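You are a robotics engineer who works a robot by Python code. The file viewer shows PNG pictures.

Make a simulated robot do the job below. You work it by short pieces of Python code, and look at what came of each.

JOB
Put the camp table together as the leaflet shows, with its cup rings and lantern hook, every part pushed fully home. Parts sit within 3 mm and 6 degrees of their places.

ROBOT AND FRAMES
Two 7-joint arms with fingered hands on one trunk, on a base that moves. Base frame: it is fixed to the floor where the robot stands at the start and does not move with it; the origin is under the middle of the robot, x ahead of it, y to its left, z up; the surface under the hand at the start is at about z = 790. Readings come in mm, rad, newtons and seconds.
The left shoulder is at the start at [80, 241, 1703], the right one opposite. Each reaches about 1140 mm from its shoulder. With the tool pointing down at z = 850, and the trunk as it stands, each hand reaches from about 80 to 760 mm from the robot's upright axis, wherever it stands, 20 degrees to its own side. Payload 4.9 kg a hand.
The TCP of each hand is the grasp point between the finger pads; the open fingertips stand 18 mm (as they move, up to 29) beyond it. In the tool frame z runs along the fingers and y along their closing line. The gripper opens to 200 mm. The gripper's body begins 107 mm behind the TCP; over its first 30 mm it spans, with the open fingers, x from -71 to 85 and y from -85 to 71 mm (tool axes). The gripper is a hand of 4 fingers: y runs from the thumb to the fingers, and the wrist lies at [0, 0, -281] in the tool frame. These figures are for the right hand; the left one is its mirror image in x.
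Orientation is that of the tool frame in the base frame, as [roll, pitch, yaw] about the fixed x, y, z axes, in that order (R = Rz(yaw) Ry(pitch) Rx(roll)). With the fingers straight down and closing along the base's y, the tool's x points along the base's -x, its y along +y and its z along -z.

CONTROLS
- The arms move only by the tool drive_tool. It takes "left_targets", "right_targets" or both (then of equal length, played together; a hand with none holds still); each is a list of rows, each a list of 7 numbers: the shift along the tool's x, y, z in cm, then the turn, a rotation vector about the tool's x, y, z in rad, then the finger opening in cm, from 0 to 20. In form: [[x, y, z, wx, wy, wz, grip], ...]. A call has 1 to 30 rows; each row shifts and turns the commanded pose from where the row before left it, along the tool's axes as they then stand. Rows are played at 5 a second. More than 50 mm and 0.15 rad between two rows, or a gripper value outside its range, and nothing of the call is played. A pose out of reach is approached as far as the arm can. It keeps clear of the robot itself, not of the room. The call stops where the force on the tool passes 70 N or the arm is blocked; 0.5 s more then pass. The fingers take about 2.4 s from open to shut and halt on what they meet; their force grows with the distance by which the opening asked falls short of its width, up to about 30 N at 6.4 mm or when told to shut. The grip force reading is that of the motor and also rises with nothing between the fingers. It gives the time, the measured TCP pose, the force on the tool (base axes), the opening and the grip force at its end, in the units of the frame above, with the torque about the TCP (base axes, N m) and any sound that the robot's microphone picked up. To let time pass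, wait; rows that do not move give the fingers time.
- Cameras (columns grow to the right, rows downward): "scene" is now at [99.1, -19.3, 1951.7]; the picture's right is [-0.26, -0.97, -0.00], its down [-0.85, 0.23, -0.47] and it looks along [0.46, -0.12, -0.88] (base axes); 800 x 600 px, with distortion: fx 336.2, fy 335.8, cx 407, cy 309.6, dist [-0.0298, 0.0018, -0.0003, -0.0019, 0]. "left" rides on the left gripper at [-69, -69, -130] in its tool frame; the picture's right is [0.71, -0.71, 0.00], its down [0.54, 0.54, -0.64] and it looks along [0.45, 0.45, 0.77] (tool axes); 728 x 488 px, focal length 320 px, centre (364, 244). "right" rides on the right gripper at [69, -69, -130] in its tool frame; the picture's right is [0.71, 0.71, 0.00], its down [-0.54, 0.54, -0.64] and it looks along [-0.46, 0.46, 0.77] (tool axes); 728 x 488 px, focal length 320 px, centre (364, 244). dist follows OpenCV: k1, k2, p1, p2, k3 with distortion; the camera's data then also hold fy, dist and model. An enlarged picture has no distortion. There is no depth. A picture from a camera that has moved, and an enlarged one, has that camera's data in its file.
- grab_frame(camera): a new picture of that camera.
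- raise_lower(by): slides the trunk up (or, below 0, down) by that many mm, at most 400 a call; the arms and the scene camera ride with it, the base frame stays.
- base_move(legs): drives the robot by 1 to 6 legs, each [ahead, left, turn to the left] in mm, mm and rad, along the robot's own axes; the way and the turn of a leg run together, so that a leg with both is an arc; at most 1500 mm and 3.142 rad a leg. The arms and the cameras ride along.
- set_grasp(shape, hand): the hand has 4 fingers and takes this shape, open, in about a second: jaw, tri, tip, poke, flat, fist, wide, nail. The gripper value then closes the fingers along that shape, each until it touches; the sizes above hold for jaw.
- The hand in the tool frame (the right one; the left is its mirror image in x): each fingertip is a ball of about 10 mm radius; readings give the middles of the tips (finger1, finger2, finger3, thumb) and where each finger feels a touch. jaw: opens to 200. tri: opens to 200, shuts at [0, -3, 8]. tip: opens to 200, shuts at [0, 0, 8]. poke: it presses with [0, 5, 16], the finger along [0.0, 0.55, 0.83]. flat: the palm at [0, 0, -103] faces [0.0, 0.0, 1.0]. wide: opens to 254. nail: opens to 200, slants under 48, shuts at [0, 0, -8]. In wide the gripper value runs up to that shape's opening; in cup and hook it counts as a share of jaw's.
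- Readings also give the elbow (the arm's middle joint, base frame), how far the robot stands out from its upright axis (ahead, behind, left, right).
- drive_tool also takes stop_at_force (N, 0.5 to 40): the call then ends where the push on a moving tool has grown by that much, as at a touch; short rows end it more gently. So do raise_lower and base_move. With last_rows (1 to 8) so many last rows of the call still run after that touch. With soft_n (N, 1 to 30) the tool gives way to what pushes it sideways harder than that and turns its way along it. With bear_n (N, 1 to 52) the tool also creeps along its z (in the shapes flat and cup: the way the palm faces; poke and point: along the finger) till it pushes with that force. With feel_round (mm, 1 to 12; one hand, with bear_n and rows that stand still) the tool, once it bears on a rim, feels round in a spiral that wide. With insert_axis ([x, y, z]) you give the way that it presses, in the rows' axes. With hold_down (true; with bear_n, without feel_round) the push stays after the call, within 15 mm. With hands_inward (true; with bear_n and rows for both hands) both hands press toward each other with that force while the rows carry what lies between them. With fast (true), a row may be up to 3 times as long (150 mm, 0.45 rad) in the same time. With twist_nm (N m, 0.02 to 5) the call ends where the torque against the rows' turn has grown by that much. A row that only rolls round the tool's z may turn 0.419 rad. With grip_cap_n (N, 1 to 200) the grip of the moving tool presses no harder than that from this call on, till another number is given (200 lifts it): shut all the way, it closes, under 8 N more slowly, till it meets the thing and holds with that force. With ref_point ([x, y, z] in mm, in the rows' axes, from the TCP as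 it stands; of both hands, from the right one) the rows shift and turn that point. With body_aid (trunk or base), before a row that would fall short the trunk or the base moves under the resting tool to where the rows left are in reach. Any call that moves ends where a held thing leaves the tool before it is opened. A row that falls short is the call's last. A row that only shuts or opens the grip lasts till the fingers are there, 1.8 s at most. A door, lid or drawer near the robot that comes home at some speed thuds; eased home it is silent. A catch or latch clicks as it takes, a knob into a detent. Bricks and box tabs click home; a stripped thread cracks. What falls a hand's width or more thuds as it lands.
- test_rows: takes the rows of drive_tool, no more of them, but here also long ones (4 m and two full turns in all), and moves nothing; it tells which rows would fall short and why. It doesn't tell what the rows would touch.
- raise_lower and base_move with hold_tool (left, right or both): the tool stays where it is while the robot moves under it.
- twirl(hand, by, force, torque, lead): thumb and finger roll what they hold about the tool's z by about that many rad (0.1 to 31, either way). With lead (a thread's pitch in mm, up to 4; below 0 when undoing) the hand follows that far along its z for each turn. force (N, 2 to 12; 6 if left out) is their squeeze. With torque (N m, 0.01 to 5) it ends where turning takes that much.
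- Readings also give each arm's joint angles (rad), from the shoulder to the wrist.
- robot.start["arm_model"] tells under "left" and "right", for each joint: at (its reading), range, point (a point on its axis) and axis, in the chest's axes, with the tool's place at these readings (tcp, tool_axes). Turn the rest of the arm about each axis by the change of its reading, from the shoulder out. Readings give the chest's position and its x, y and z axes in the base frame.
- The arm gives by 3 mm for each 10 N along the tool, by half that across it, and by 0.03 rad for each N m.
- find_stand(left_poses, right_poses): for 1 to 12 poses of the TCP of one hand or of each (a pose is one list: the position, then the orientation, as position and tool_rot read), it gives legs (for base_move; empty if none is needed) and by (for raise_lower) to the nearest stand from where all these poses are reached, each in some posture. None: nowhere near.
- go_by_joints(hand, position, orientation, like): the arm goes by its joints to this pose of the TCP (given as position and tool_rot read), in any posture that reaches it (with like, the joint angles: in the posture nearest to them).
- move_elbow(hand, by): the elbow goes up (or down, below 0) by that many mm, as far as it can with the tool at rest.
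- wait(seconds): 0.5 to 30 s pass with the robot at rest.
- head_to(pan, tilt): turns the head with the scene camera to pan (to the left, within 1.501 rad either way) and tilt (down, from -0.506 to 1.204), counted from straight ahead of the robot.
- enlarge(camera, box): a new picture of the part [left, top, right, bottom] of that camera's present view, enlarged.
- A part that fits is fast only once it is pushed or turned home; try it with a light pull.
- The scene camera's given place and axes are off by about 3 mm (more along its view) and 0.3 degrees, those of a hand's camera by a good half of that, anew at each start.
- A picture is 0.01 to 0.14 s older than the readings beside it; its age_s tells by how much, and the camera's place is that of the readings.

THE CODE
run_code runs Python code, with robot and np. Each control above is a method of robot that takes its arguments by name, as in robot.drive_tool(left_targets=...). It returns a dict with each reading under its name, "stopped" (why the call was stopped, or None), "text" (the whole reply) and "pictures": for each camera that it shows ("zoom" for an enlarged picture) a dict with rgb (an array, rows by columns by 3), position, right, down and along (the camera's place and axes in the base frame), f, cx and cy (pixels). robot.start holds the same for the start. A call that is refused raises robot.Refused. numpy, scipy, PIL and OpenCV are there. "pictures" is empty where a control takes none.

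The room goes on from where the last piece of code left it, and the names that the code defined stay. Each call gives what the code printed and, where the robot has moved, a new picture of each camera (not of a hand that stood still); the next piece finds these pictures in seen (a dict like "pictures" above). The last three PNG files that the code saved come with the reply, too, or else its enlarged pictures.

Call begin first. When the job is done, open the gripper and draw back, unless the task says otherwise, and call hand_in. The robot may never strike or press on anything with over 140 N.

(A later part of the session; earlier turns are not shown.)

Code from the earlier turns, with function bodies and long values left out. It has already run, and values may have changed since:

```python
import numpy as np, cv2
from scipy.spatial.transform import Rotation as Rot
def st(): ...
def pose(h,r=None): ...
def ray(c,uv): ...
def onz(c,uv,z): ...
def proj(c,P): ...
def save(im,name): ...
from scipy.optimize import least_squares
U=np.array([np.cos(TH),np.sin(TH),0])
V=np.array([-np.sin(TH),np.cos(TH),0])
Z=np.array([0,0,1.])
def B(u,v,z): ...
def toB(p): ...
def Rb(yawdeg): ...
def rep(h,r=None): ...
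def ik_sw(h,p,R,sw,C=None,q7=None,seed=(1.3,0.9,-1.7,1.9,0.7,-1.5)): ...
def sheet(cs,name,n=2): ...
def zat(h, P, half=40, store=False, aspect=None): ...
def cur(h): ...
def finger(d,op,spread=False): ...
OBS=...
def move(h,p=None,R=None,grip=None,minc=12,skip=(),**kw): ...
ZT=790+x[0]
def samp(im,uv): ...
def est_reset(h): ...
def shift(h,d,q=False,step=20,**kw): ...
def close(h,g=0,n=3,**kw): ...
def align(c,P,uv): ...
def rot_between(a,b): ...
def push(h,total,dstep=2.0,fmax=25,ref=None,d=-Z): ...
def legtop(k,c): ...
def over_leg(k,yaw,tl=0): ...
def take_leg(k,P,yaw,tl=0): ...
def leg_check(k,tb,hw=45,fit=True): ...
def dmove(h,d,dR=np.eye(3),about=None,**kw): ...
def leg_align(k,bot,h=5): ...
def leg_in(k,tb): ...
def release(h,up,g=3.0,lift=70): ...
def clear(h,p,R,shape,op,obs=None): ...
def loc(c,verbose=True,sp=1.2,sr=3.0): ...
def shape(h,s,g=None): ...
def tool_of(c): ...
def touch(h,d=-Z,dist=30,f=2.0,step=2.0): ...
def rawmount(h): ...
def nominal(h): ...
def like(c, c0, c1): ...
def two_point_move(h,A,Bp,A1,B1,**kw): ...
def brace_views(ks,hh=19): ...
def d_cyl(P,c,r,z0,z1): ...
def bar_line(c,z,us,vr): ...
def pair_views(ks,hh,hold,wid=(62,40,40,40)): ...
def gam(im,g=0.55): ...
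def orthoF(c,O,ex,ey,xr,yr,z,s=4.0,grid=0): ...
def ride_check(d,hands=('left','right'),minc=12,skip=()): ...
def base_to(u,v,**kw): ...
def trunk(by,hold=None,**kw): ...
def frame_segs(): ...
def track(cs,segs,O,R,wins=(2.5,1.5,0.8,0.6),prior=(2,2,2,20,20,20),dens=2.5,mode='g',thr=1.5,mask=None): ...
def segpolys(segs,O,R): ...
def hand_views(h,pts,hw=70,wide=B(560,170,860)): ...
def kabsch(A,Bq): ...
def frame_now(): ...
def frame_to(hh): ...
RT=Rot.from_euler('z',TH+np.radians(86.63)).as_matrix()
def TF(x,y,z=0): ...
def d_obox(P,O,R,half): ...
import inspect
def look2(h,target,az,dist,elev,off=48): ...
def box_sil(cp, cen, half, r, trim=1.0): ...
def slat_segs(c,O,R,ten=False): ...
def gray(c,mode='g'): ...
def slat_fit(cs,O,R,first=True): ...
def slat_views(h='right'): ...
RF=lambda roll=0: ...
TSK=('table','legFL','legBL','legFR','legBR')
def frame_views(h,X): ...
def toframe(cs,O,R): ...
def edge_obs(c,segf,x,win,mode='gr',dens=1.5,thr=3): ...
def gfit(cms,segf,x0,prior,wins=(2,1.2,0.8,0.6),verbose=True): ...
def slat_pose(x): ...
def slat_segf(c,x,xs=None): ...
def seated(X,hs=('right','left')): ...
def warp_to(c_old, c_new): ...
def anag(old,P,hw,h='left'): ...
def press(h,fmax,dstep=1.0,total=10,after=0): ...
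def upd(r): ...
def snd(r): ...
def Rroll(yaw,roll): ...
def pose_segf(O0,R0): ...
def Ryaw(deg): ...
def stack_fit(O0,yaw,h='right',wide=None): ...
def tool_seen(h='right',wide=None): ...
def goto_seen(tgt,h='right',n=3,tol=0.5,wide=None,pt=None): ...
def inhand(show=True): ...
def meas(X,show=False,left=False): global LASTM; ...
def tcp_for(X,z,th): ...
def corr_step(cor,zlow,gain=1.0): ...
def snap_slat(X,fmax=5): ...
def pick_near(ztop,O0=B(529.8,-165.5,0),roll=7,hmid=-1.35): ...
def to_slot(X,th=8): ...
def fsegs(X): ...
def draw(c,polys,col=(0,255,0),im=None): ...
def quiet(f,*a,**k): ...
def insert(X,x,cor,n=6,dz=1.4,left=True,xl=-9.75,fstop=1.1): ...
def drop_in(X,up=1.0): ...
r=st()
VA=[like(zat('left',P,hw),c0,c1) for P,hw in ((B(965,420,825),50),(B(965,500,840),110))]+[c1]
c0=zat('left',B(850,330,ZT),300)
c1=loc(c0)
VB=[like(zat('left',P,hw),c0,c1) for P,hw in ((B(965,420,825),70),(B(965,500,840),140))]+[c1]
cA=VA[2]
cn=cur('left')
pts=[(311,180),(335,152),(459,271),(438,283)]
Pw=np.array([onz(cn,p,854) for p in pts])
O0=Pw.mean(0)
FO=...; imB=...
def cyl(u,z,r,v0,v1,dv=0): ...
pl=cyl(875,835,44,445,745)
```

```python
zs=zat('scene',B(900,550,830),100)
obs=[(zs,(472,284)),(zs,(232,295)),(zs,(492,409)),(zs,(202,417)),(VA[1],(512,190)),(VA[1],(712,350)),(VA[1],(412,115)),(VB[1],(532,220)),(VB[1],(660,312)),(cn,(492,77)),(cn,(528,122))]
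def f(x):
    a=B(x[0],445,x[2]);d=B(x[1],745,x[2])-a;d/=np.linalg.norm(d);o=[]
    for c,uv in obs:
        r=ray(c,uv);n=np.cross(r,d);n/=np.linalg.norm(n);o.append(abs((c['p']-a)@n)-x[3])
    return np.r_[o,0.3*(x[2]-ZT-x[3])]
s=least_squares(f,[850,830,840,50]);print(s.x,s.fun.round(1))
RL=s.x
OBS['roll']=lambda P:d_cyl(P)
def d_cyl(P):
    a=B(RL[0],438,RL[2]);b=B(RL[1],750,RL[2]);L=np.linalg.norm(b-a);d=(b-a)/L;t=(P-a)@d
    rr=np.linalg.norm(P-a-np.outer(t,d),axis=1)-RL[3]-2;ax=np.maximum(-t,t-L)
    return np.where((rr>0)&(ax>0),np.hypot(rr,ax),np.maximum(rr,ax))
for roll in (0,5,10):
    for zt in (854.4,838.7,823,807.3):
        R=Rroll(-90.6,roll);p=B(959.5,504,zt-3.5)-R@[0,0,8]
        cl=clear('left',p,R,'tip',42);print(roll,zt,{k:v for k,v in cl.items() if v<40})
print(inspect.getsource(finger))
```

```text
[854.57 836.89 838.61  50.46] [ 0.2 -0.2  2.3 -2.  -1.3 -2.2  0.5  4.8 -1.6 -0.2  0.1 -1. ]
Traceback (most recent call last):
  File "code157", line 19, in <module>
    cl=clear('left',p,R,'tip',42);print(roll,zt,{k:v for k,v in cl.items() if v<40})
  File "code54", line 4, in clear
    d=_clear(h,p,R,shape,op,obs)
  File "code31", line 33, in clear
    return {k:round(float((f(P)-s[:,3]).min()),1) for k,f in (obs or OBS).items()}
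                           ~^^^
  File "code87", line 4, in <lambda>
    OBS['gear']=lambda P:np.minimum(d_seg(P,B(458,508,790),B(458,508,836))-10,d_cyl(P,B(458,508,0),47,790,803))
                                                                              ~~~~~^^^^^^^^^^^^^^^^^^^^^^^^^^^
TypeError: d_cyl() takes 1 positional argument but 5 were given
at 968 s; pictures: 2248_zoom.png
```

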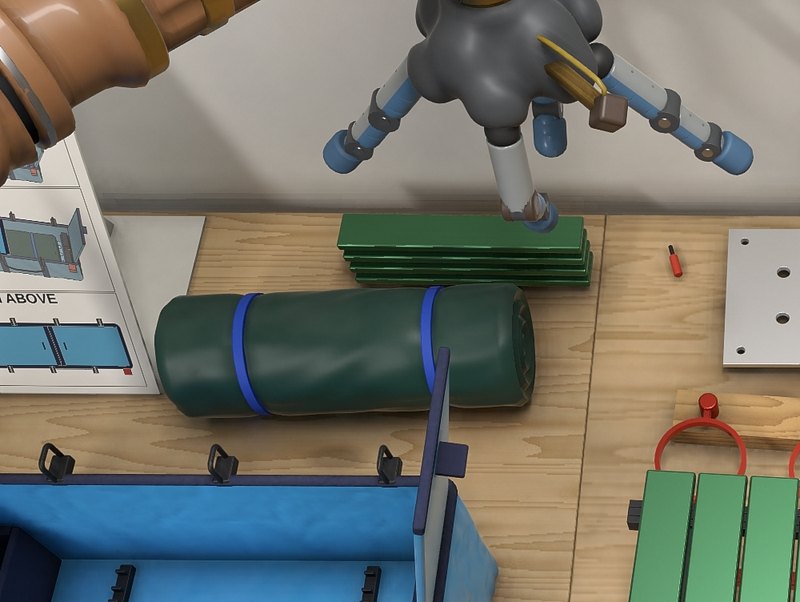

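```python
d_roll=d_cyl
def d_cyl(P,c,r,z0,z1):
    rr=np.linalg.norm(P[:,:2]-np.array(c)[:2],axis=1)-r;ax=np.maximum(z0-P[:,2],P[:,2]-z1)
    return np.where((rr>0)&(ax>0),np.hypot(rr,ax),np.maximum(rr,ax))
OBS['roll']=lambda P:d_roll(P)
for vc in (504,425):
  for roll in (-5,0,5,10):
    for zt in (854.4,838.7,823,807.3):
        R=Rroll(-90.6,roll);p=B(959.5,vc,zt-3.5)-R@[0,0,8]
        cl=clear('left',p,R,'tip',42);print(vc,roll,zt,{k:v for k,v in cl.items() if v<40})
```

```text
504 -5 854.4 {'wall': -4.7, 'roll': 2.6}
504 -5 838.7 {'wall': -4.7, 'roll': -3.8}
504 -5 823 {'wall': -4.7, 'roll': -9.9}
504 -5 807.3 {'wall': -4.7, 'roll': -15.7}
504 0 854.4 {'wall': -0.3, 'roll': -0.9}
504 0 838.7 {'wall': -0.3, 'roll': -7.9}
504 0 823 {'wall': -0.3, 'roll': -15.4}
504 0 807.3 {'wall': -0.3, 'roll': -22.7}
504 5 854.4 {'wall': 4.6, 'roll': -4.7}
504 5 838.7 {'wall': 4.6, 'roll': -13.1}
504 5 823 {'wall': 4.6, 'roll': -21.4}
504 5 807.3 {'wall': 4.6, 'roll': -29.0}
504 10 854.4 {'wall': 10.0, 'roll': -9.2}
504 10 838.7 {'wall': 10.0, 'roll': -18.9}
504 10 823 {'wall': 10.0, 'roll': -28.4}
504 10 807.3 {'wall': 10.0, 'roll': -34.3}
425 -5 854.4 {'wall': -4.7, 'roll': 6.2}
425 -5 838.7 {'wall': -4.7, 'roll': 2.6}
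425 -5 823 {'wall': -4.7, 'roll': 0.9}
425 -5 807.3 {'wall': -4.7, 'roll': 0.6}
425 0 854.4 {'wall': -0.3, 'roll': 4.1}
425 0 838.7 {'wall': -0.3, 'roll': 1.1}
425 0 823 {'wall': -0.3, 'roll': 0.3}
425 0 807.3 {'wall': -0.3, 'roll': 0.3}
425 5 854.4 {'wall': 4.6, 'roll': 2.1}
425 5 838.7 {'wall': 4.6, 'roll': 0.0}
425 5 823 {'wall': 4.6, 'roll': 0.0}
425 5 807.3 {'wall': 4.6, 'roll': 0.0}
425 10 854.4 {'wall': 10.0, 'roll': 0.5}
425 10 838.7 {'wall': 10.0, 'roll': -0.2}
425 10 823 {'wall': 10.0, 'roll': -0.2}
425 10 807.3 {'wall': 10.0, 'roll': -0.2}
at 968 s; pictures: none, as the robot has not moved
```

```python
PW=B(1048,450,930)
wa=zat('left',PW,110)
move('left',B(900,345,1010),Rb(270));st()
wb=zat('left',PW,110)
def wall_ortho(c,u,v0=400,v1=520,z0=860,z1=1000,s=0.5):
    vv,zz=np.meshgrid(np.arange(v1,v0,-s),np.arange(z1,z0,-s));P=u*U+vv.ravel()[:,None]*V+zz.ravel()[:,None]*Z
    uv=proj(c,P).astype(np.float32);return cv2.remap(c['rgb'],uv[:,0].reshape(vv.shape),uv[:,1].reshape(vv.shape),cv2.INTER_LINEAR)
def hp(im):
    g=im.astype(np.float32).mean(2);m=cv2.erode(((im.min(2)>120)&(im[...,0]>=im[...,2])).astype(np.uint8),np.ones((25,25)))
    return cv2.GaussianBlur(g,(0,0),2.5)-cv2.GaussianBlur(g,(0,0),9),m>0
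for u in range(1020,1085,4):
    a,ma=hp(wall_ortho(wa,u));b,mb=hp(wall_ortho(wb,u));m=ma&mb
    print(u,m.sum(),round(float((a[m]*b[m]).sum()/np.sqrt((a[m]**2).sum()*(b[m]**2).sum()+1e-9)),3),end=' | ')
sheet([wa,wb],'a.png')
```

```text
left B [ 899.6  344.6 1010.6] yaw -89.8 zdir [0.002, 0.001, -1.0] F [ 0.1  0.  -0.9] T [-0.01  0.02 -0.01] w 44.0 gf 0.1 q [0.57, 1.15, -1.57, 1.35, 1.15, -1.48, 0.79] 
1020 27100 0.147 | 1024 25987 0.074 | 1028 24825 0.05 | 1032 23373 0.075 | 1036 21860 0.16 | 1040 20347 0.177 | 1044 19088 0.194 | 1048 17885 0.197 | 1052 16683 0.196 | 1056 15517 0.168 | 1060 14395 0.141 | 1064 13326 0.132 | 1068 12271 0.1 | 1072 11224 0.066 | 1076 10245 0.039 | 1080 9197 0.017 | 1084 8190 -0.009 |
at 969 s; pictures: scene, left, a.png
```

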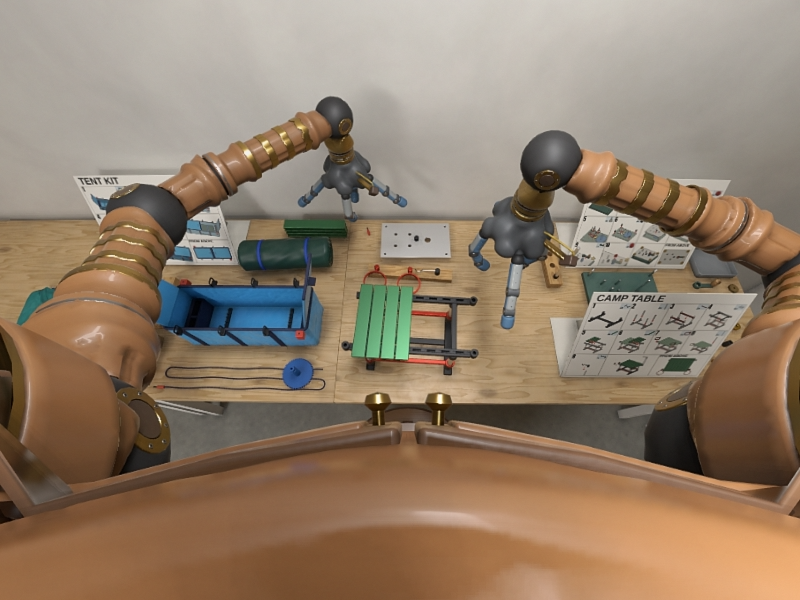

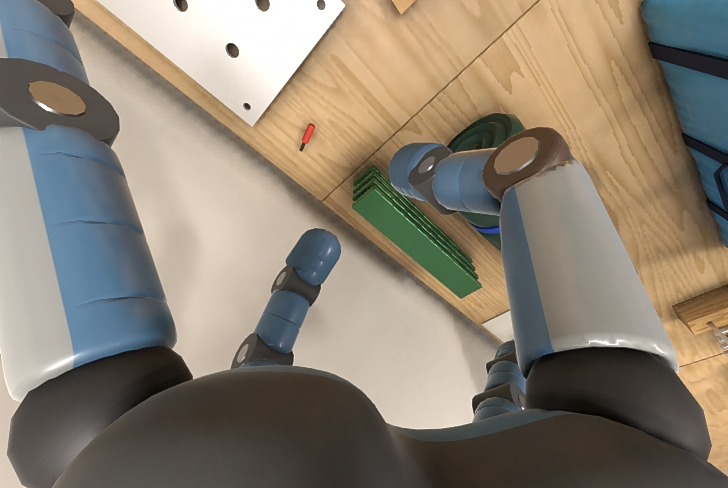

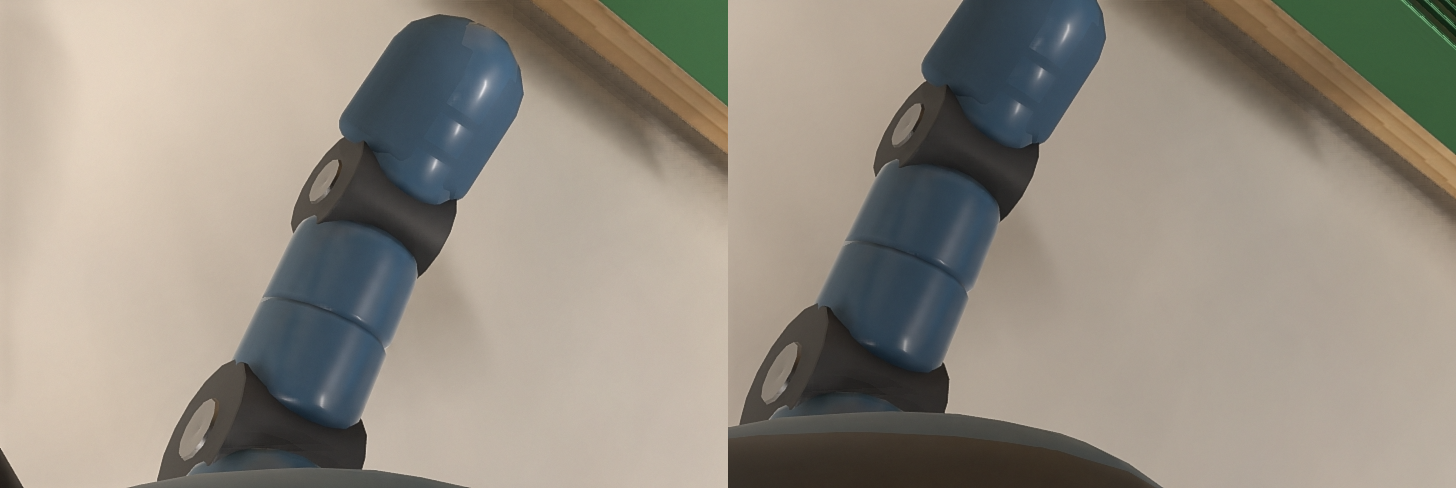

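```python
OBS['wall']=lambda P:1044-P@U
def Rend(roll,pitch): return Rot.from_rotvec(U*np.radians(pitch)).as_matrix()@Rroll(-90.6,roll)
def far_fit(ztop,O0):
    O0=np.r_[O0[:2],ztop];R0=Ryaw(89.4)
    cs=[zat('left',O0+R0@[x,0,0],hw) for x,hw in ((-85,110),(0,100),(75,50))]
    pf,segf=pose_segf(O0,R0)
    x=gfit([(c,'gr') for c in cs],segf,np.zeros(6),(3,3,1.5,0.3,0.3,2),wins=(3,2,1.2,0.8,0.6));O,R=pf(x)
    print('slat',toB(O),'yaw',89.4+x[5],x)
    sheet([draw(c,[np.array(s) for s in segf(c,x)],(255,0,255)) for c in cs]+[cur('left')],'s.png')
    return O,R,tool_of(cs[0])
R=Rend(10,7);print(toB(R[:,0]),toB(R[:,1]),toB(R[:,2]))
close('left',4.3,2)
move('left',B(945,405,940),R,step=25)
move('left',B(958,414,890),R,step=15,minc=8);st()
O,Rs,(pt,Rt)=far_fit(854.4,FO)
```

```text
[0.01 0.99 0.12] [ 0.98 -0.03  0.17] [ 0.17  0.12 -0.98]
left B [ 900.5  343.6 1010.5] yaw -89.8 zdir [0.002, -0.001, -1.0] F [ 0.1 -0.2 -0.1] T [ 0.01 -0.02 -0.02] w 42.1 gf 0.1 q [0.57, 1.15, -1.57, 1.35, 1.15, -1.48, 0.79] 
   tips [[-144.5, -0.5, -10.3], [0.3, 31.5, 7.8], [145.3, 0.1, -11.8], [0.4, -31.2, 7.4]]
left B [945.  405.5 941.9] yaw -91.8 zdir [0.172, 0.119, -0.978] F [ 0.1 -0.1  1.3] T [ 0.02 -0.04 -0.01] w 41.9 gf 0.0 q [0.58, 1.11, -1.67, 1.25, 0.93, -1.3, 0.77] 
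left B [959.  413.9 890.4] yaw -91.8 zdir [0.173, 0.122, -0.977] F [-0.3  0.   0.8] T [ 0.   -0.01  0.  ] w 41.9 gf 0.0 q [0.52, 1.06, -1.67, 1.08, 0.93, -1.2, 0.7] 
gfit [(127, 0.06), (183, 0.05), (77, 0.14)]
slat [959.15 502.8  856.42] yaw 89.12103011510504 [-1.65  1.06  2.02 -0.2   0.32 -0.28]
at 974 s; pictures: scene, left, s.png
```

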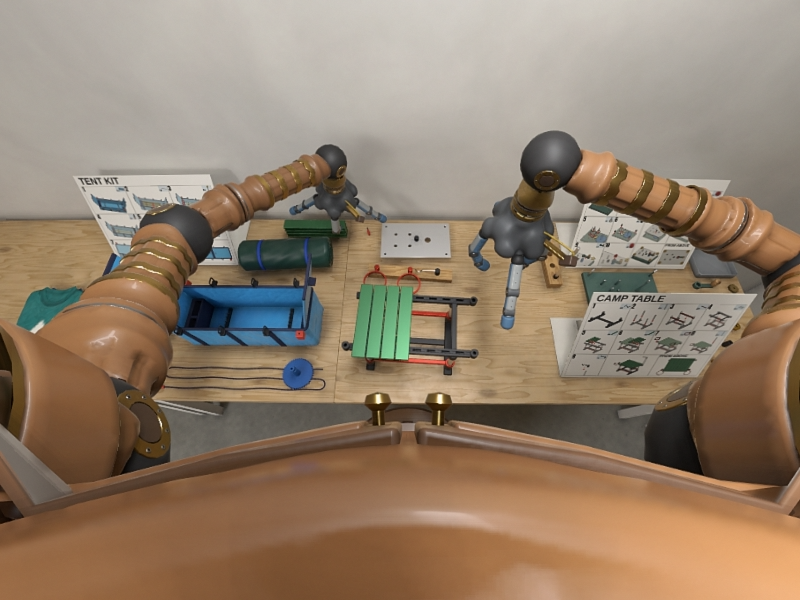

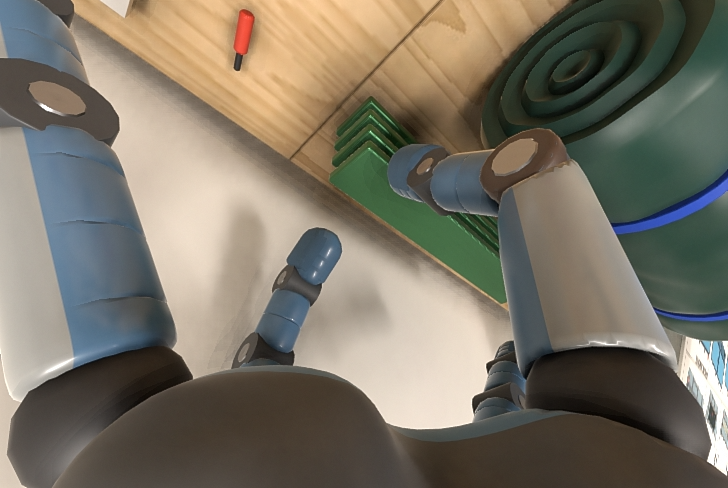

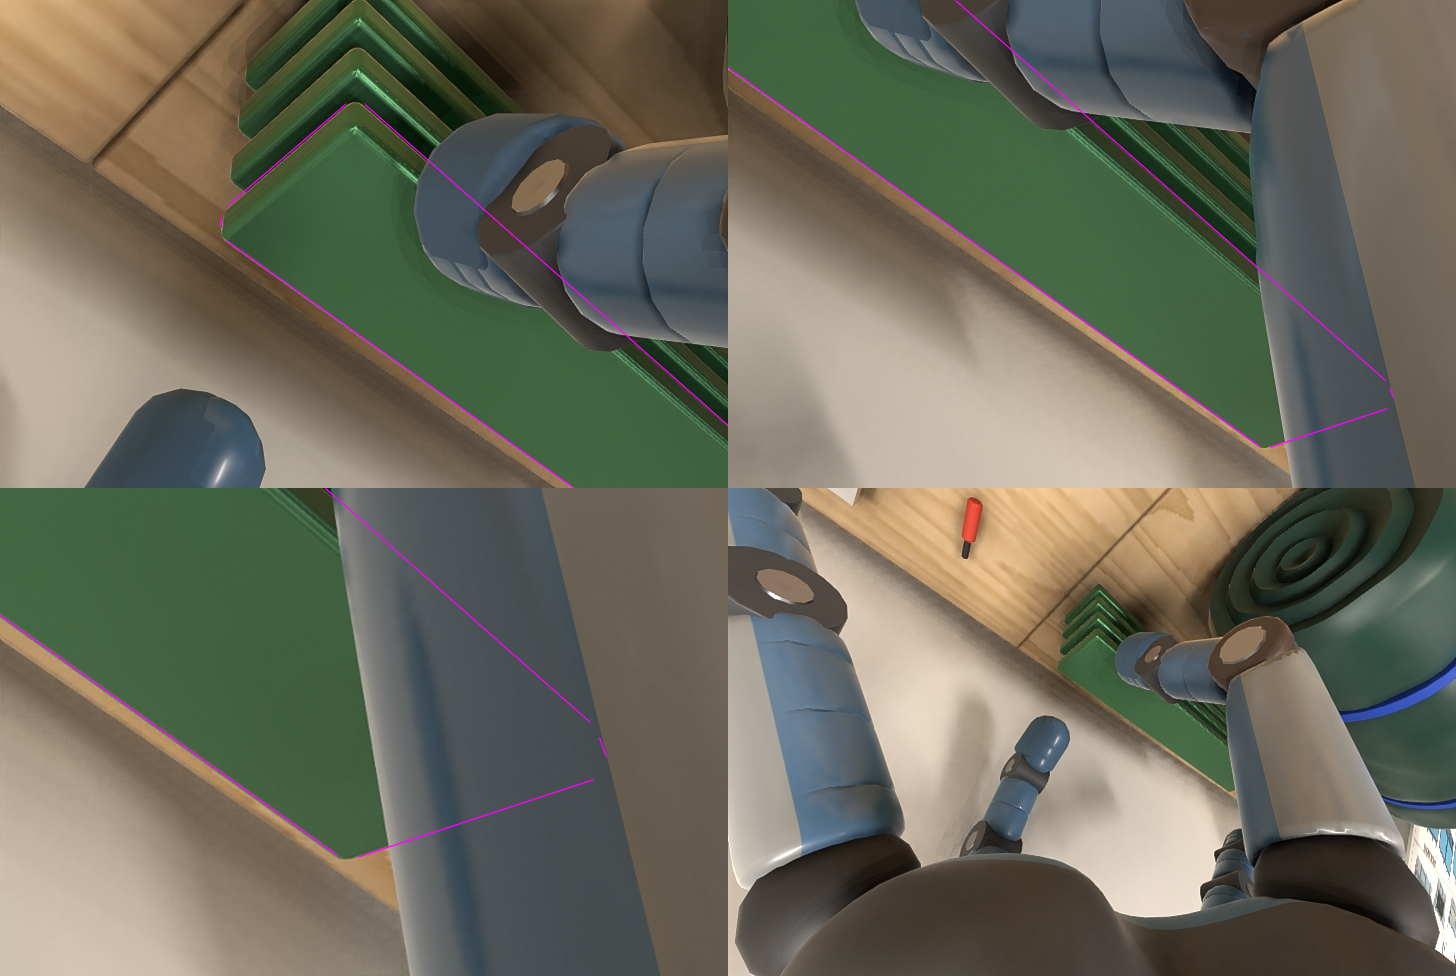

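```python
def far_target(ztop,O,Rs,R,hmid=-3.3,e=17):
    P=O+Rs@[-104+e,0,0];P[2]=ztop+hmid
    return P-R@[0,0,8]
def far_fit(ztop,O0,pz=0.4):
    O0=np.r_[O0[:2],ztop];R0=Ryaw(89.2)
    cs=[zat('left',O0+R0@[x,0,0],hw) for x,hw in ((-85,110),(0,100),(75,50))]
    pf,segf=pose_segf(O0,R0)
    x=gfit([(c,'gr') for c in cs],segf,np.zeros(6),(3,3,pz,0.3,0.3,2),wins=(3,2,1.2,0.8,0.6));O,R=pf(x)
    print('slat',toB(O),'yaw',89.2+x[5],x)
    sheet([draw(c,[np.array(s) for s in segf(c,x)],(255,0,255)) for c in cs]+[cur('left')],'s.png')
    return O,R,tool_of(cs[0])
zt=855.0
O,Rs,(pt,Rt)=far_fit(zt,FO)
tg=far_target(zt,O,Rs,R);print(toB(tg),{k:v for k,v in clear('left',tg,R,'tip',42).items() if v<30})
r=shift('left',tg+Z*14-pt,step=5,stop_at_force=2.5);st()
O,Rs,(pt,Rt)=far_fit(zt,FO);tg=far_target(zt,O,Rs,R)
r=shift('left',tg-pt,step=4,stop_at_force=2.5);r=st();print(r['left_touch'],toB(r['left_mean force']))
O,Rs,(pt,Rt)=far_fit(zt,FO);tg=far_target(zt,O,Rs,R);print('err',toB(tg-pt))
```

```text
gfit [(138, 0.05), (179, 0.05), (71, 0.15)]
slat [959.46 503.11 855.86] yaw 89.17608814517577 [-1.34  0.74  0.86 -0.54  0.25 -0.02]
[956.82 415.18 859.52] {'wall': 13.2, 'roll': 11.3}
left B [957.3 416.9 874.3] yaw -91.9 zdir [0.173, 0.122, -0.977] F [0.6 0.3 0.4] T [-0.02 -0.01  0.03] w 41.9 gf 0.1 q [0.51, 1.04, -1.67, 1.04, 0.92, -1.17, 0.68] 
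gfit [(145, 0.05), (197, 0.05), (79, 0.07)]
slat [959.99 504.25 856.52] yaw 89.2648577951847 [-0.19  0.23  1.52 -0.81  0.08  0.06]
left B [955.2 417.4 859.3] yaw -91.8 zdir [0.174, 0.121, -0.977] F [ 0.7 -0.   0.4] T [-0.01 -0.01  0.02] w 41.9 gf 0.1 q [0.49, 1.02, -1.66, 1.0, 0.91, -1.15, 0.67] 
Traceback (most recent call last):
  File "code161", line 18, in <module>
    r=shift('left',tg-pt,step=4,stop_at_force=2.5);r=st();print(r['left_touch'],toB(r['left_mean force']))
                                                                ~^^^^^^^^^^^^^^
KeyError: 'left_touch'
at 977 s; pictures: scene, left, s.png
```

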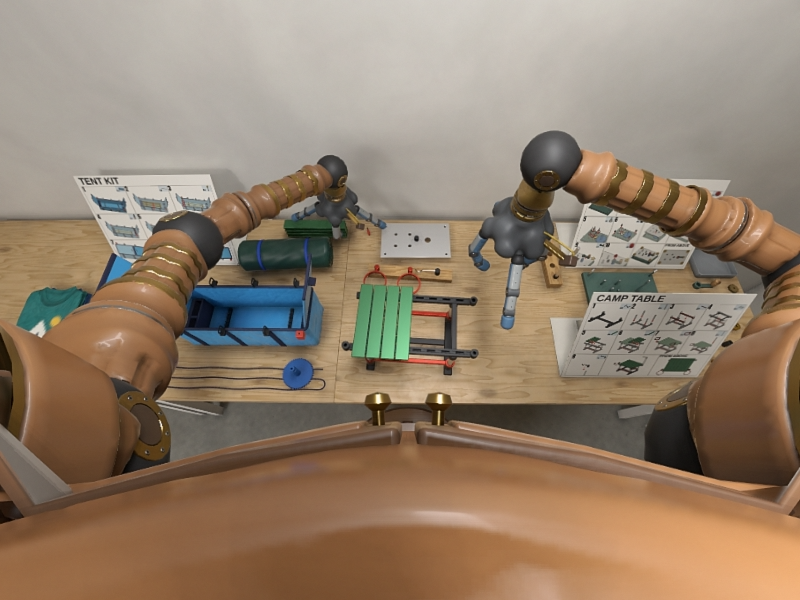

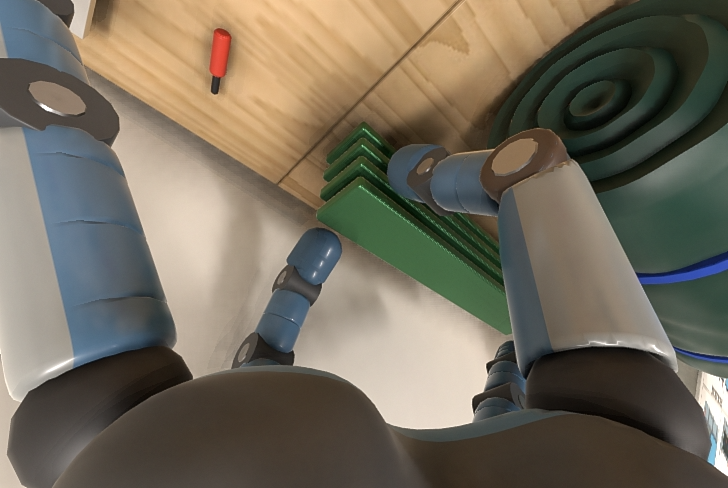

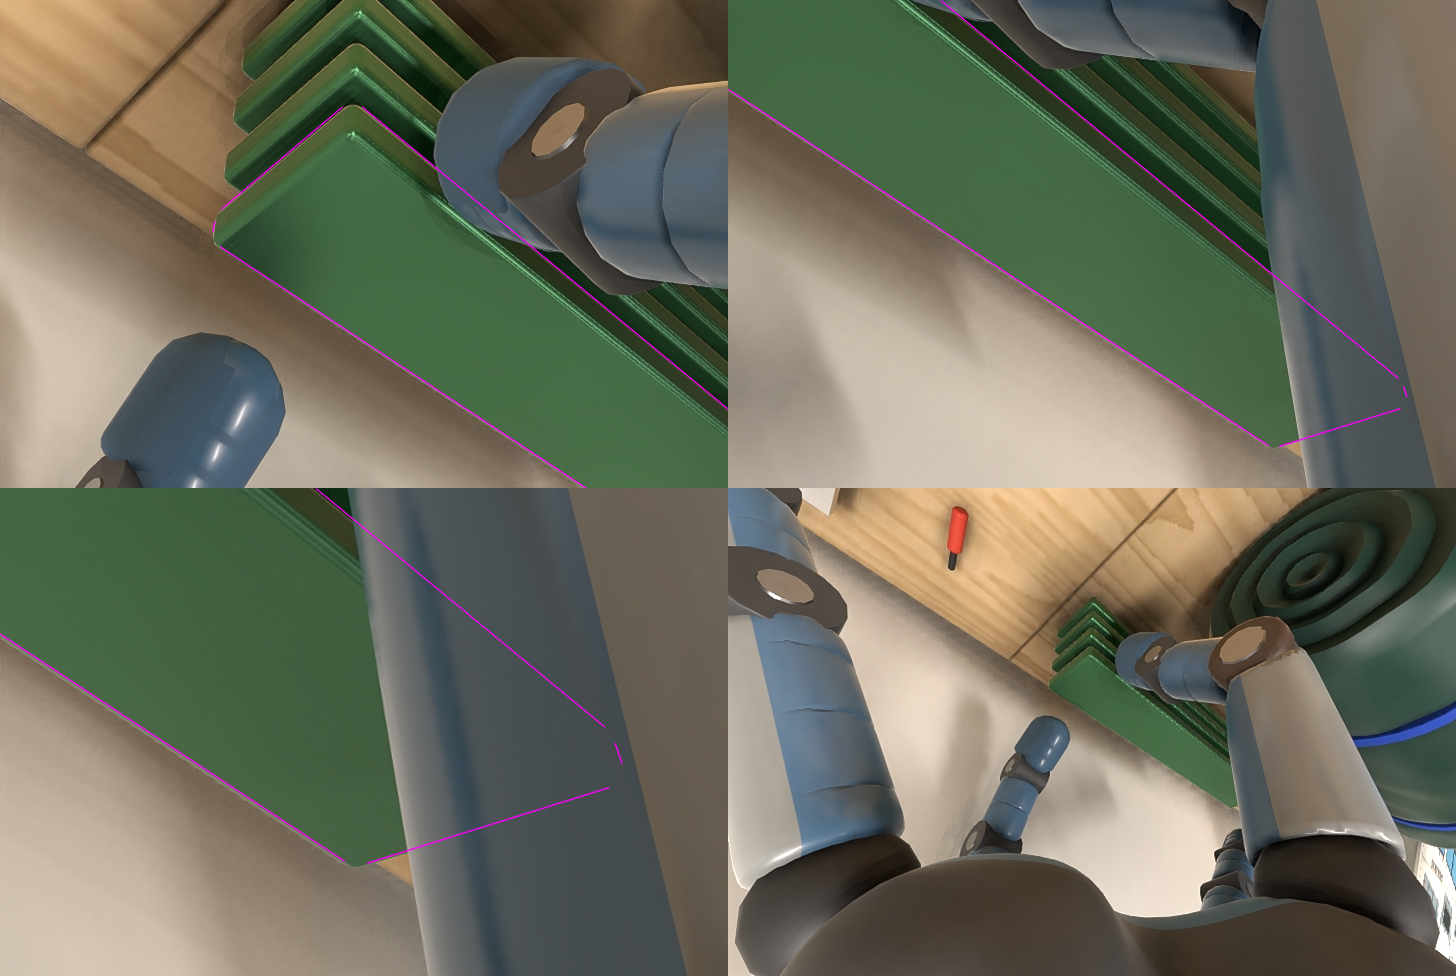

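```python
for i in range(3):
    O,Rs,(pt,Rt)=far_fit(855.5,FO,1.0);tg=far_target((O+Rs@[-87,0,0])[2]-0.4,O,Rs,R);e=tg-pt;print('err',toB(e))
    if np.linalg.norm(e)<0.9: break
    shift('left',e*0.9,step=3,q=True);st()
r=close('left',2.0,4,grip_cap_n=15);print(r.get('left_touch'))
r=shift('left',[0,0,7],step=3);r=st();r=st();print(r.get('left_touch'),r['left_fingertips'],toB(r['left_mean force']))
def held_fit(O0,R0,show=True):
    cs=[zat('left',O0+R0@[x,0,0],hw) for x,hw in ((-85,110),(0,100),(75,50))]
    pf,segf=pose_segf(O0,R0)
    x=gfit([(c,'gr') for c in cs],segf,np.zeros(6),(3,3,3,5,5,3),wins=(4,3,2,1.2,0.8,0.6));O,R=pf(x)
    print('slat',toB(O),x,'axis',toB(R[:,0]).round(3),'side',toB(R[:,1]).round(3))
    if show: sheet([draw(c,[np.array(s) for s in segf(c,x)],(255,0,255)) for c in cs]+[cur('left')],'s.png')
    return O,R
Oh,Rh=held_fit(O+Z*7,Rs)
```

```text
gfit [(154, 0.03), (199, 0.04), (78, 0.08)]
slat [959.39 504.02 855.97] yaw 89.25160757577407 [-0.43  0.83  0.47 -0.26  0.36  0.05]
err [-0.38 -0.7   1.13]
gfit [(159, 0.04), (199, 0.04), (81, 0.08)]
slat [959.2  502.25 856.53] yaw 89.20169535555603 [-2.21  0.98  1.03 -0.18  0.26  0.  ]
err [ 0.35 -0.11  1.1 ]
gfit [(156, 0.04), (194, 0.04), (75, 0.07)]
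slat [961.17 502.93 856.38] yaw 89.11149698323041 [-1.49 -0.97  0.88 -0.2   0.23 -0.09]
err [-0.19  0.56 -0.17]
left B [955.7 415.4 861.3] yaw -91.7 zdir [0.174, 0.121, -0.977] F [ 0.3 -0.7 -0.5] T [-0.01 -0.02 -0.03] w 32.7 gf 14.6 q [0.49, 1.03, -1.66, 1.01, 0.91, -1.15, 0.67] 
   tips [[-123.8, -0.3, 3.2], [-0.1, 23.7, 6.6], [123.6, 0.3, 2.6], [-0.5, -23.8, 7.0]]
[None, [-0.3, 18.5, 9.2], None, [0.1, -18.0, 8.3]]
left B [956.6 416.2 868. ] yaw -91.8 zdir [0.174, 0.121, -0.977] F [-0.9  0.4 -0.7] T [-0.03 -0.01  0.02] w 32.7 gf 15.1 q [0.5, 1.04, -1.68, 1.03, 0.93, -1.16, 0.69] 
[None, [-1.2, 17.4, 8.5], None, [-0.5, -19.1, 8.9]] [[-117.5, -0.2, 6.7], [-0.1, 23.7, 6.6], [123.6, 0.3, 2.6], [-0.5, -23.8, 7.0]] [ 0.06  0.03 -0.32]
gfit [(140, 0.04), (176, 0.04), (59, 0.13)]
slat [962.06 504.87 857.46] [ 1.97 -0.84 -5.91 -2.19  2.77 -1.19] axis [ 0.04  1.   -0.05] side [-1.    0.04 -0.04]
at 983 s; pictures: scene, left, s.png
```

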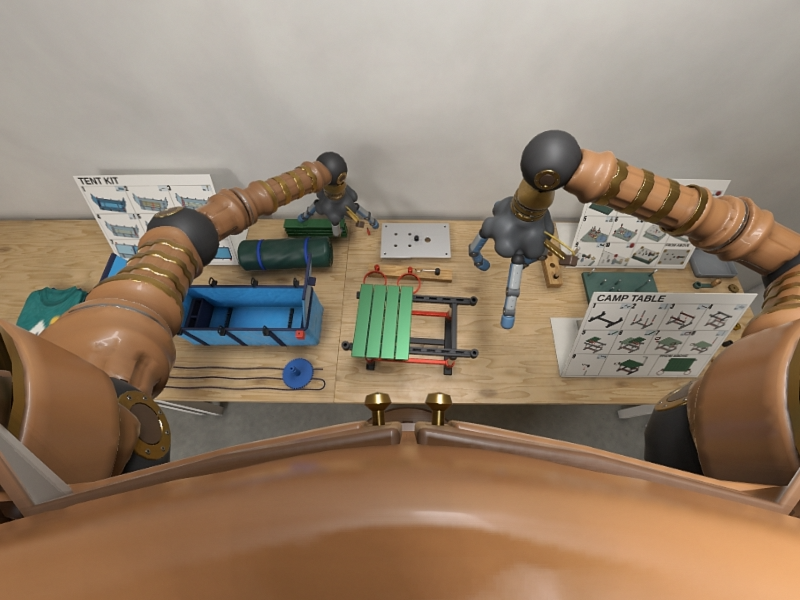

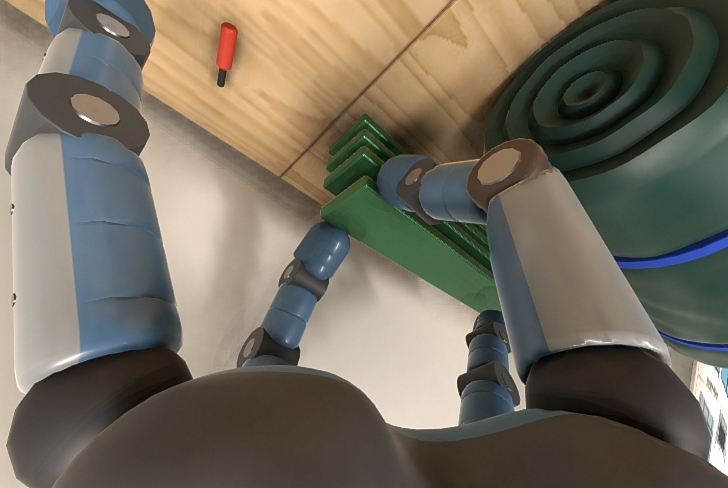

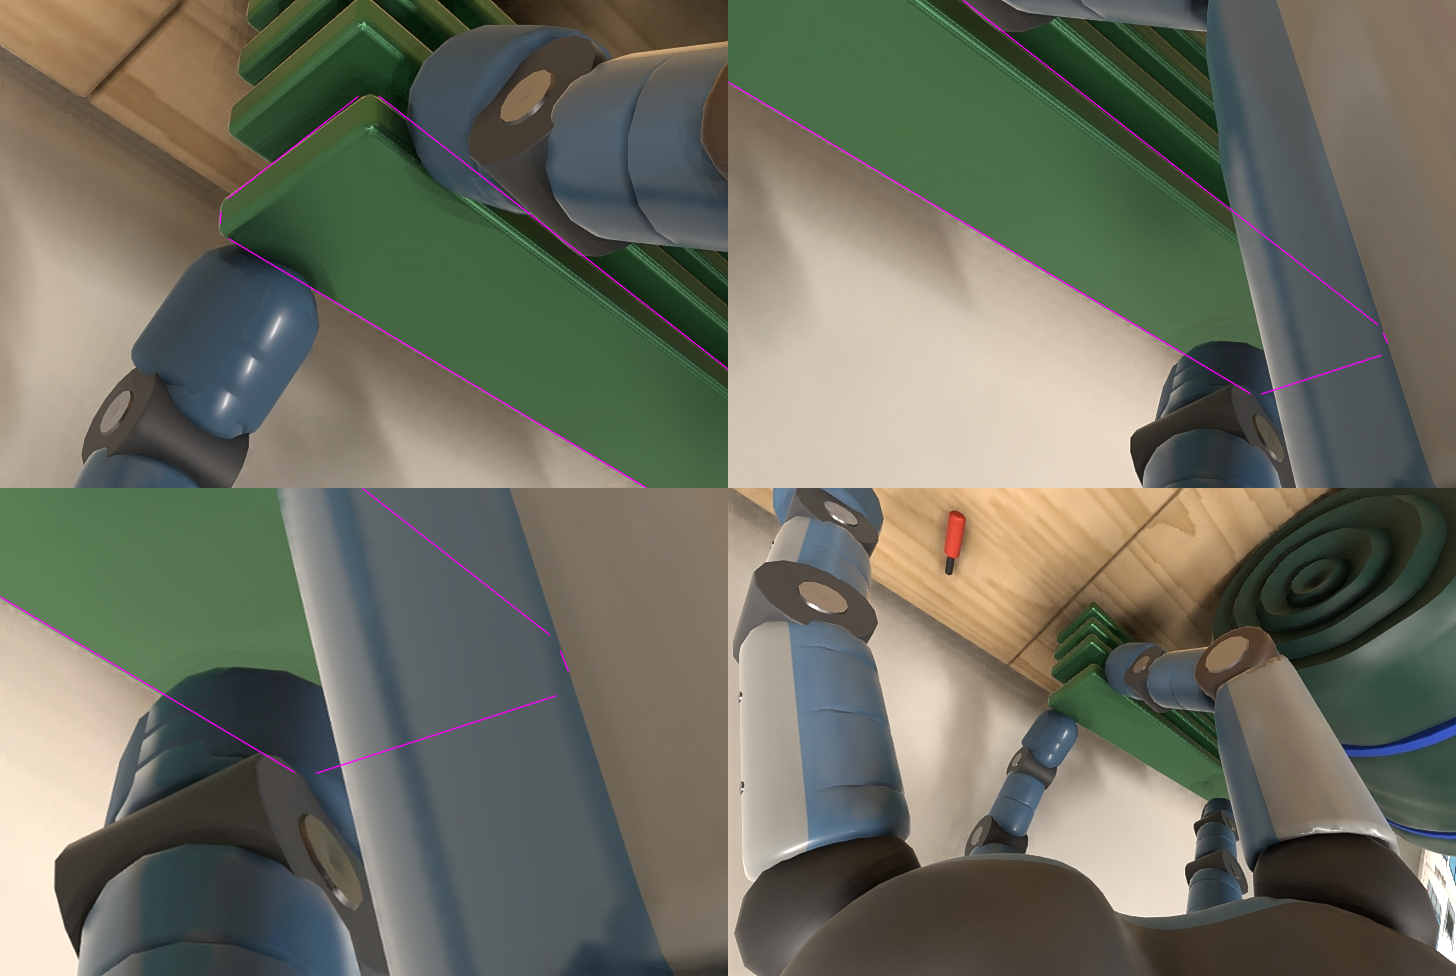

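```python
r=shift('left',[0,0,8],step=3);r=st()
Oh,Rh=held_fit(Oh+Z*4,Rh,False)
a=zat('scene',B(960,510,850),50);b=zat('right',B(960,490,840),45)
save(a['rgb'],'a.png');save(b['rgb'][::-1,::-1],'b.png')
```

```text
left B [956.6 414.6 876.8] yaw -91.7 zdir [0.176, 0.122, -0.977] F [-0.3 -0.7 -0.8] T [-0.03 -0.03 -0.02] w 32.7 gf 14.9 q [0.51, 1.05, -1.68, 1.05, 0.93, -1.17, 0.69] 
gfit [(142, 0.05), (177, 0.05), (75, 0.06)]
slat [962.26 504.66 861.8 ] [-0.21 -0.22  0.32  0.4   2.77 -0.25] axis [ 0.04  0.99 -0.1 ] side [-1.    0.04 -0.04]
at 984 s; pictures: scene, left, a.png, b.png
```

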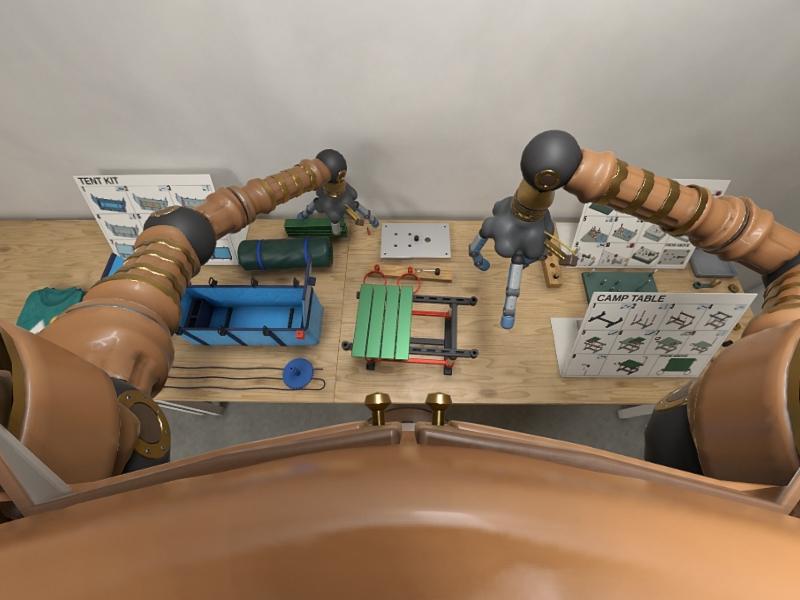

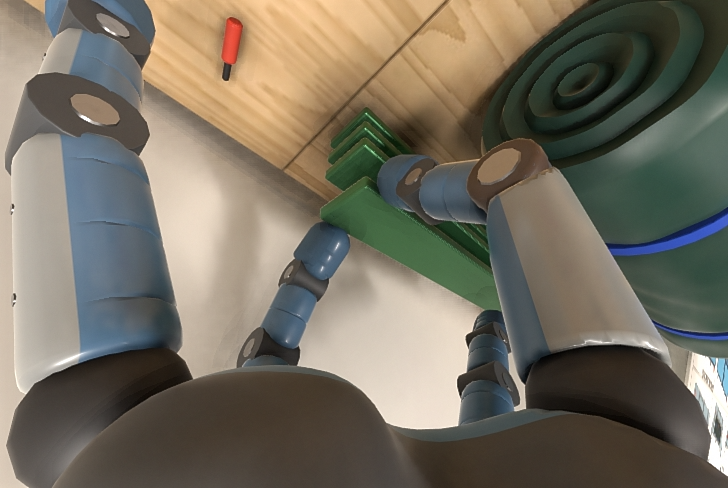

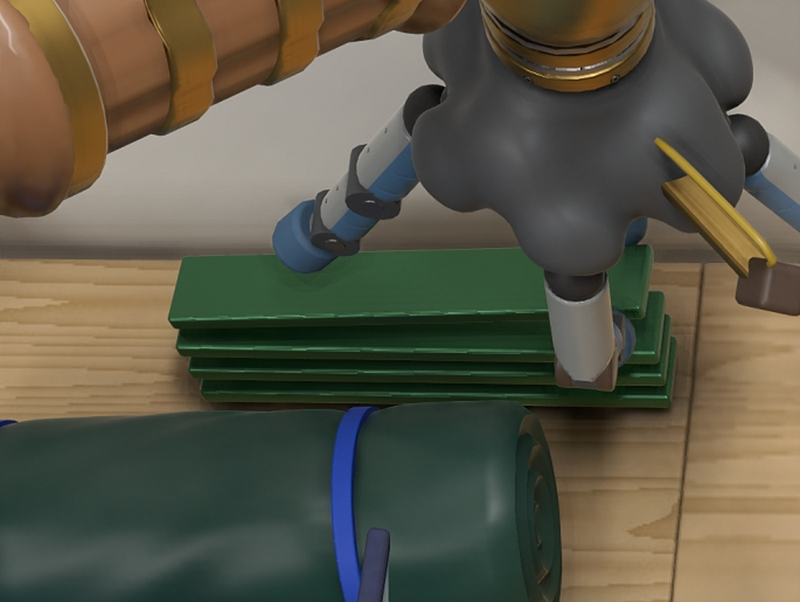

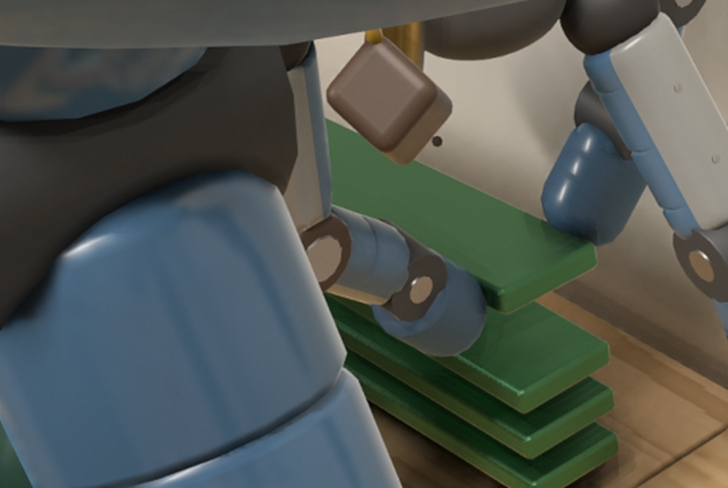

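```python
def lview(P=B(960,500,880),hw=60):
    a=zat('scene',P,hw);b=zat('right',P,hw)
    save(np.hstack([cv2.resize(a['rgb'],(651,488)),b['rgb'][::-1,::-1]]),'a.png')
r=shift('left',B(-6,0,45),step=5);st()
r=shift('left',B(-5,0,40),step=5);r=st();print(r.get('left_touch'),r['left_gripper_width'])
lview()
```

```text
left B [950.5 415.6 921. ] yaw -91.8 zdir [0.178, 0.122, -0.976] F [-0.4 -0.2 -0.5] T [-0.02  0.01 -0.04] w 33.0 gf 15.1 q [0.57, 1.1, -1.68, 1.19, 0.94, -1.25, 0.74] 
left B [945.8 413.6 961.4] yaw -91.8 zdir [0.175, 0.118, -0.977] F [-0.6  0.7 -1.8] T [-0.03 -0.01  0.01] w 33.0 gf 15.3 q [0.61, 1.13, -1.66, 1.29, 0.94, -1.32, 0.76] 
[None, [-1.8, 18.0, 10.2], None, [-0.1, -16.6, 8.4]] 33.0
at 990 s; pictures: scene, left, a.png
```

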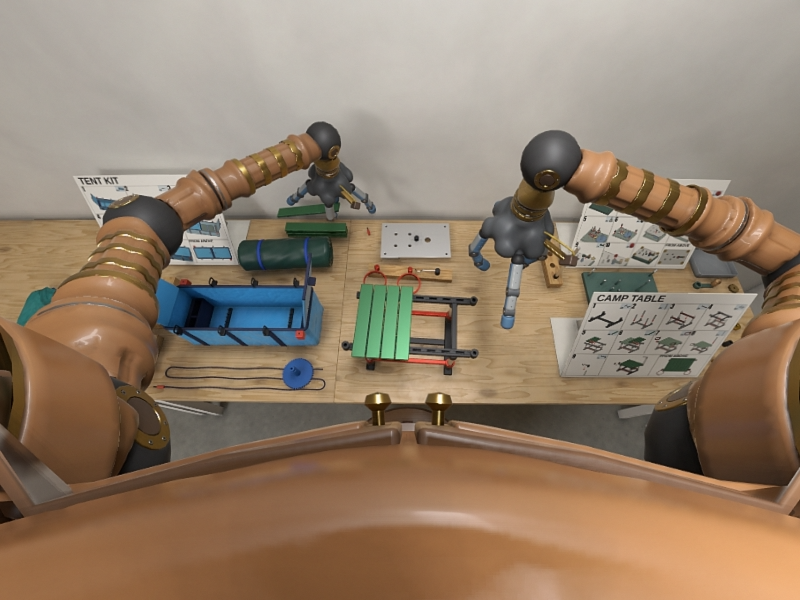

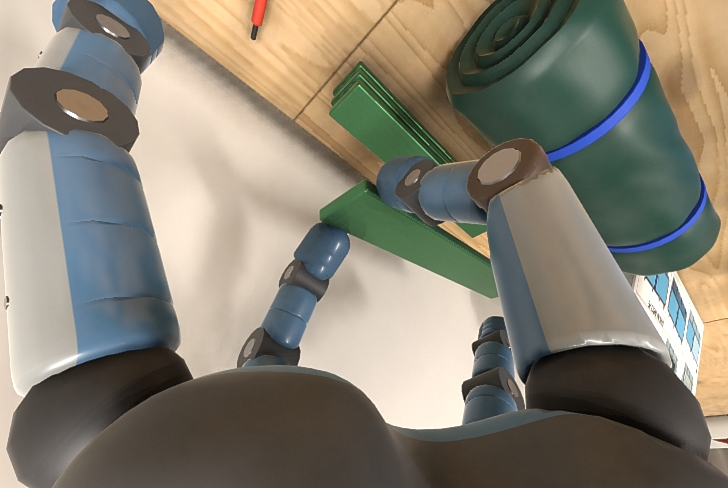

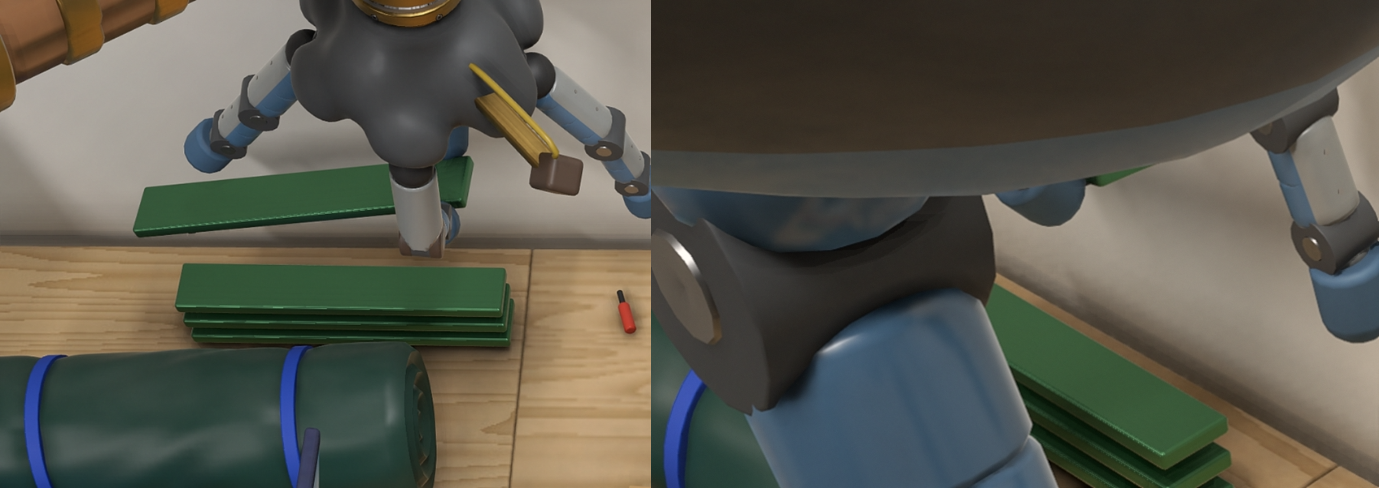

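```python
def droop(guess,show=False,h='left'):
    c=cur(h);p,R=tool_of(c);best=None
    def mk(a):
        Rr=R@np.diag([1.,-1,-1])@Rot.from_rotvec([0,np.radians(a),0]).as_matrix()@Rot.from_rotvec([np.radians(DROLL),0,0]).as_matrix()
        return p+R@[0,0,8]+Rr@[87,0,3.6],Rr
    g=gray(c,'gr')
    for a in np.arange(0,100,1.0):
        O,Rr=mk(a);P=np.array([O+Rr@[x,y,0] for x in np.arange(-60,100,8) for y in (-12,0,12)])
        Q=np.array([O+Rr@[x,y,z] for x in np.arange(-60,100,8) for y,z in ((-22,0),(22,-7))])
        sc=np.nanmean(np.clip(samp(g,proj(c,P)),0,25))-np.nanmean(np.clip(samp(g,proj(c,Q)),0,25))
        if best is None or sc>best[0]: best=(sc,a)
    O,Rr=mk(best[1]);print('coarse',best)
    return held_fit(O,Rr,show)
DROLL=8
Oh,Rh=droop(0,True)
pl,Rl=pose('left');print('in tool',Rl.T@(Oh-pl),Rot.from_matrix((Rl@np.diag([1.,-1,-1])).T@Rh).as_euler('xyz',degrees=True))
for tg,Rr in ((B(480,262,985),Rroll(-183.4,8)),(B(480,262,1170),Rroll(-183.4,8))):
    for sw in (0.8,1.3):
        q,e,el=ik_sw('left',tg,Rr,sw);print(q.round(2),round(e,1))
```

```text
coarse (np.float32(20.35892), np.float64(22.0))
gfit [(177, 0.05), (202, 0.05), (114, 0.08)]
slat [951.85 503.38 937.17] [ 2.41  2.44  4.72  3.78 -4.3   2.33] axis [ 0.03  0.98 -0.18] side [-1.    0.04  0.04]
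in tool [86.37 -1.22 34.92] [12.34 17.18  1.78]
[ 1.27  0.71 -2.19  2.38  0.64 -1.74 -0.38] 0.0
[ 0.94  1.08 -2.2   2.38  0.8  -1.42 -0.02] 0.0
[ 0.83  0.89 -1.59  2.55  1.18 -1.99 -0.02] 21.0
[ 0.8   1.23 -1.72  2.55  1.28 -1.65  0.11] 21.0
at 990 s; pictures: s.png
```

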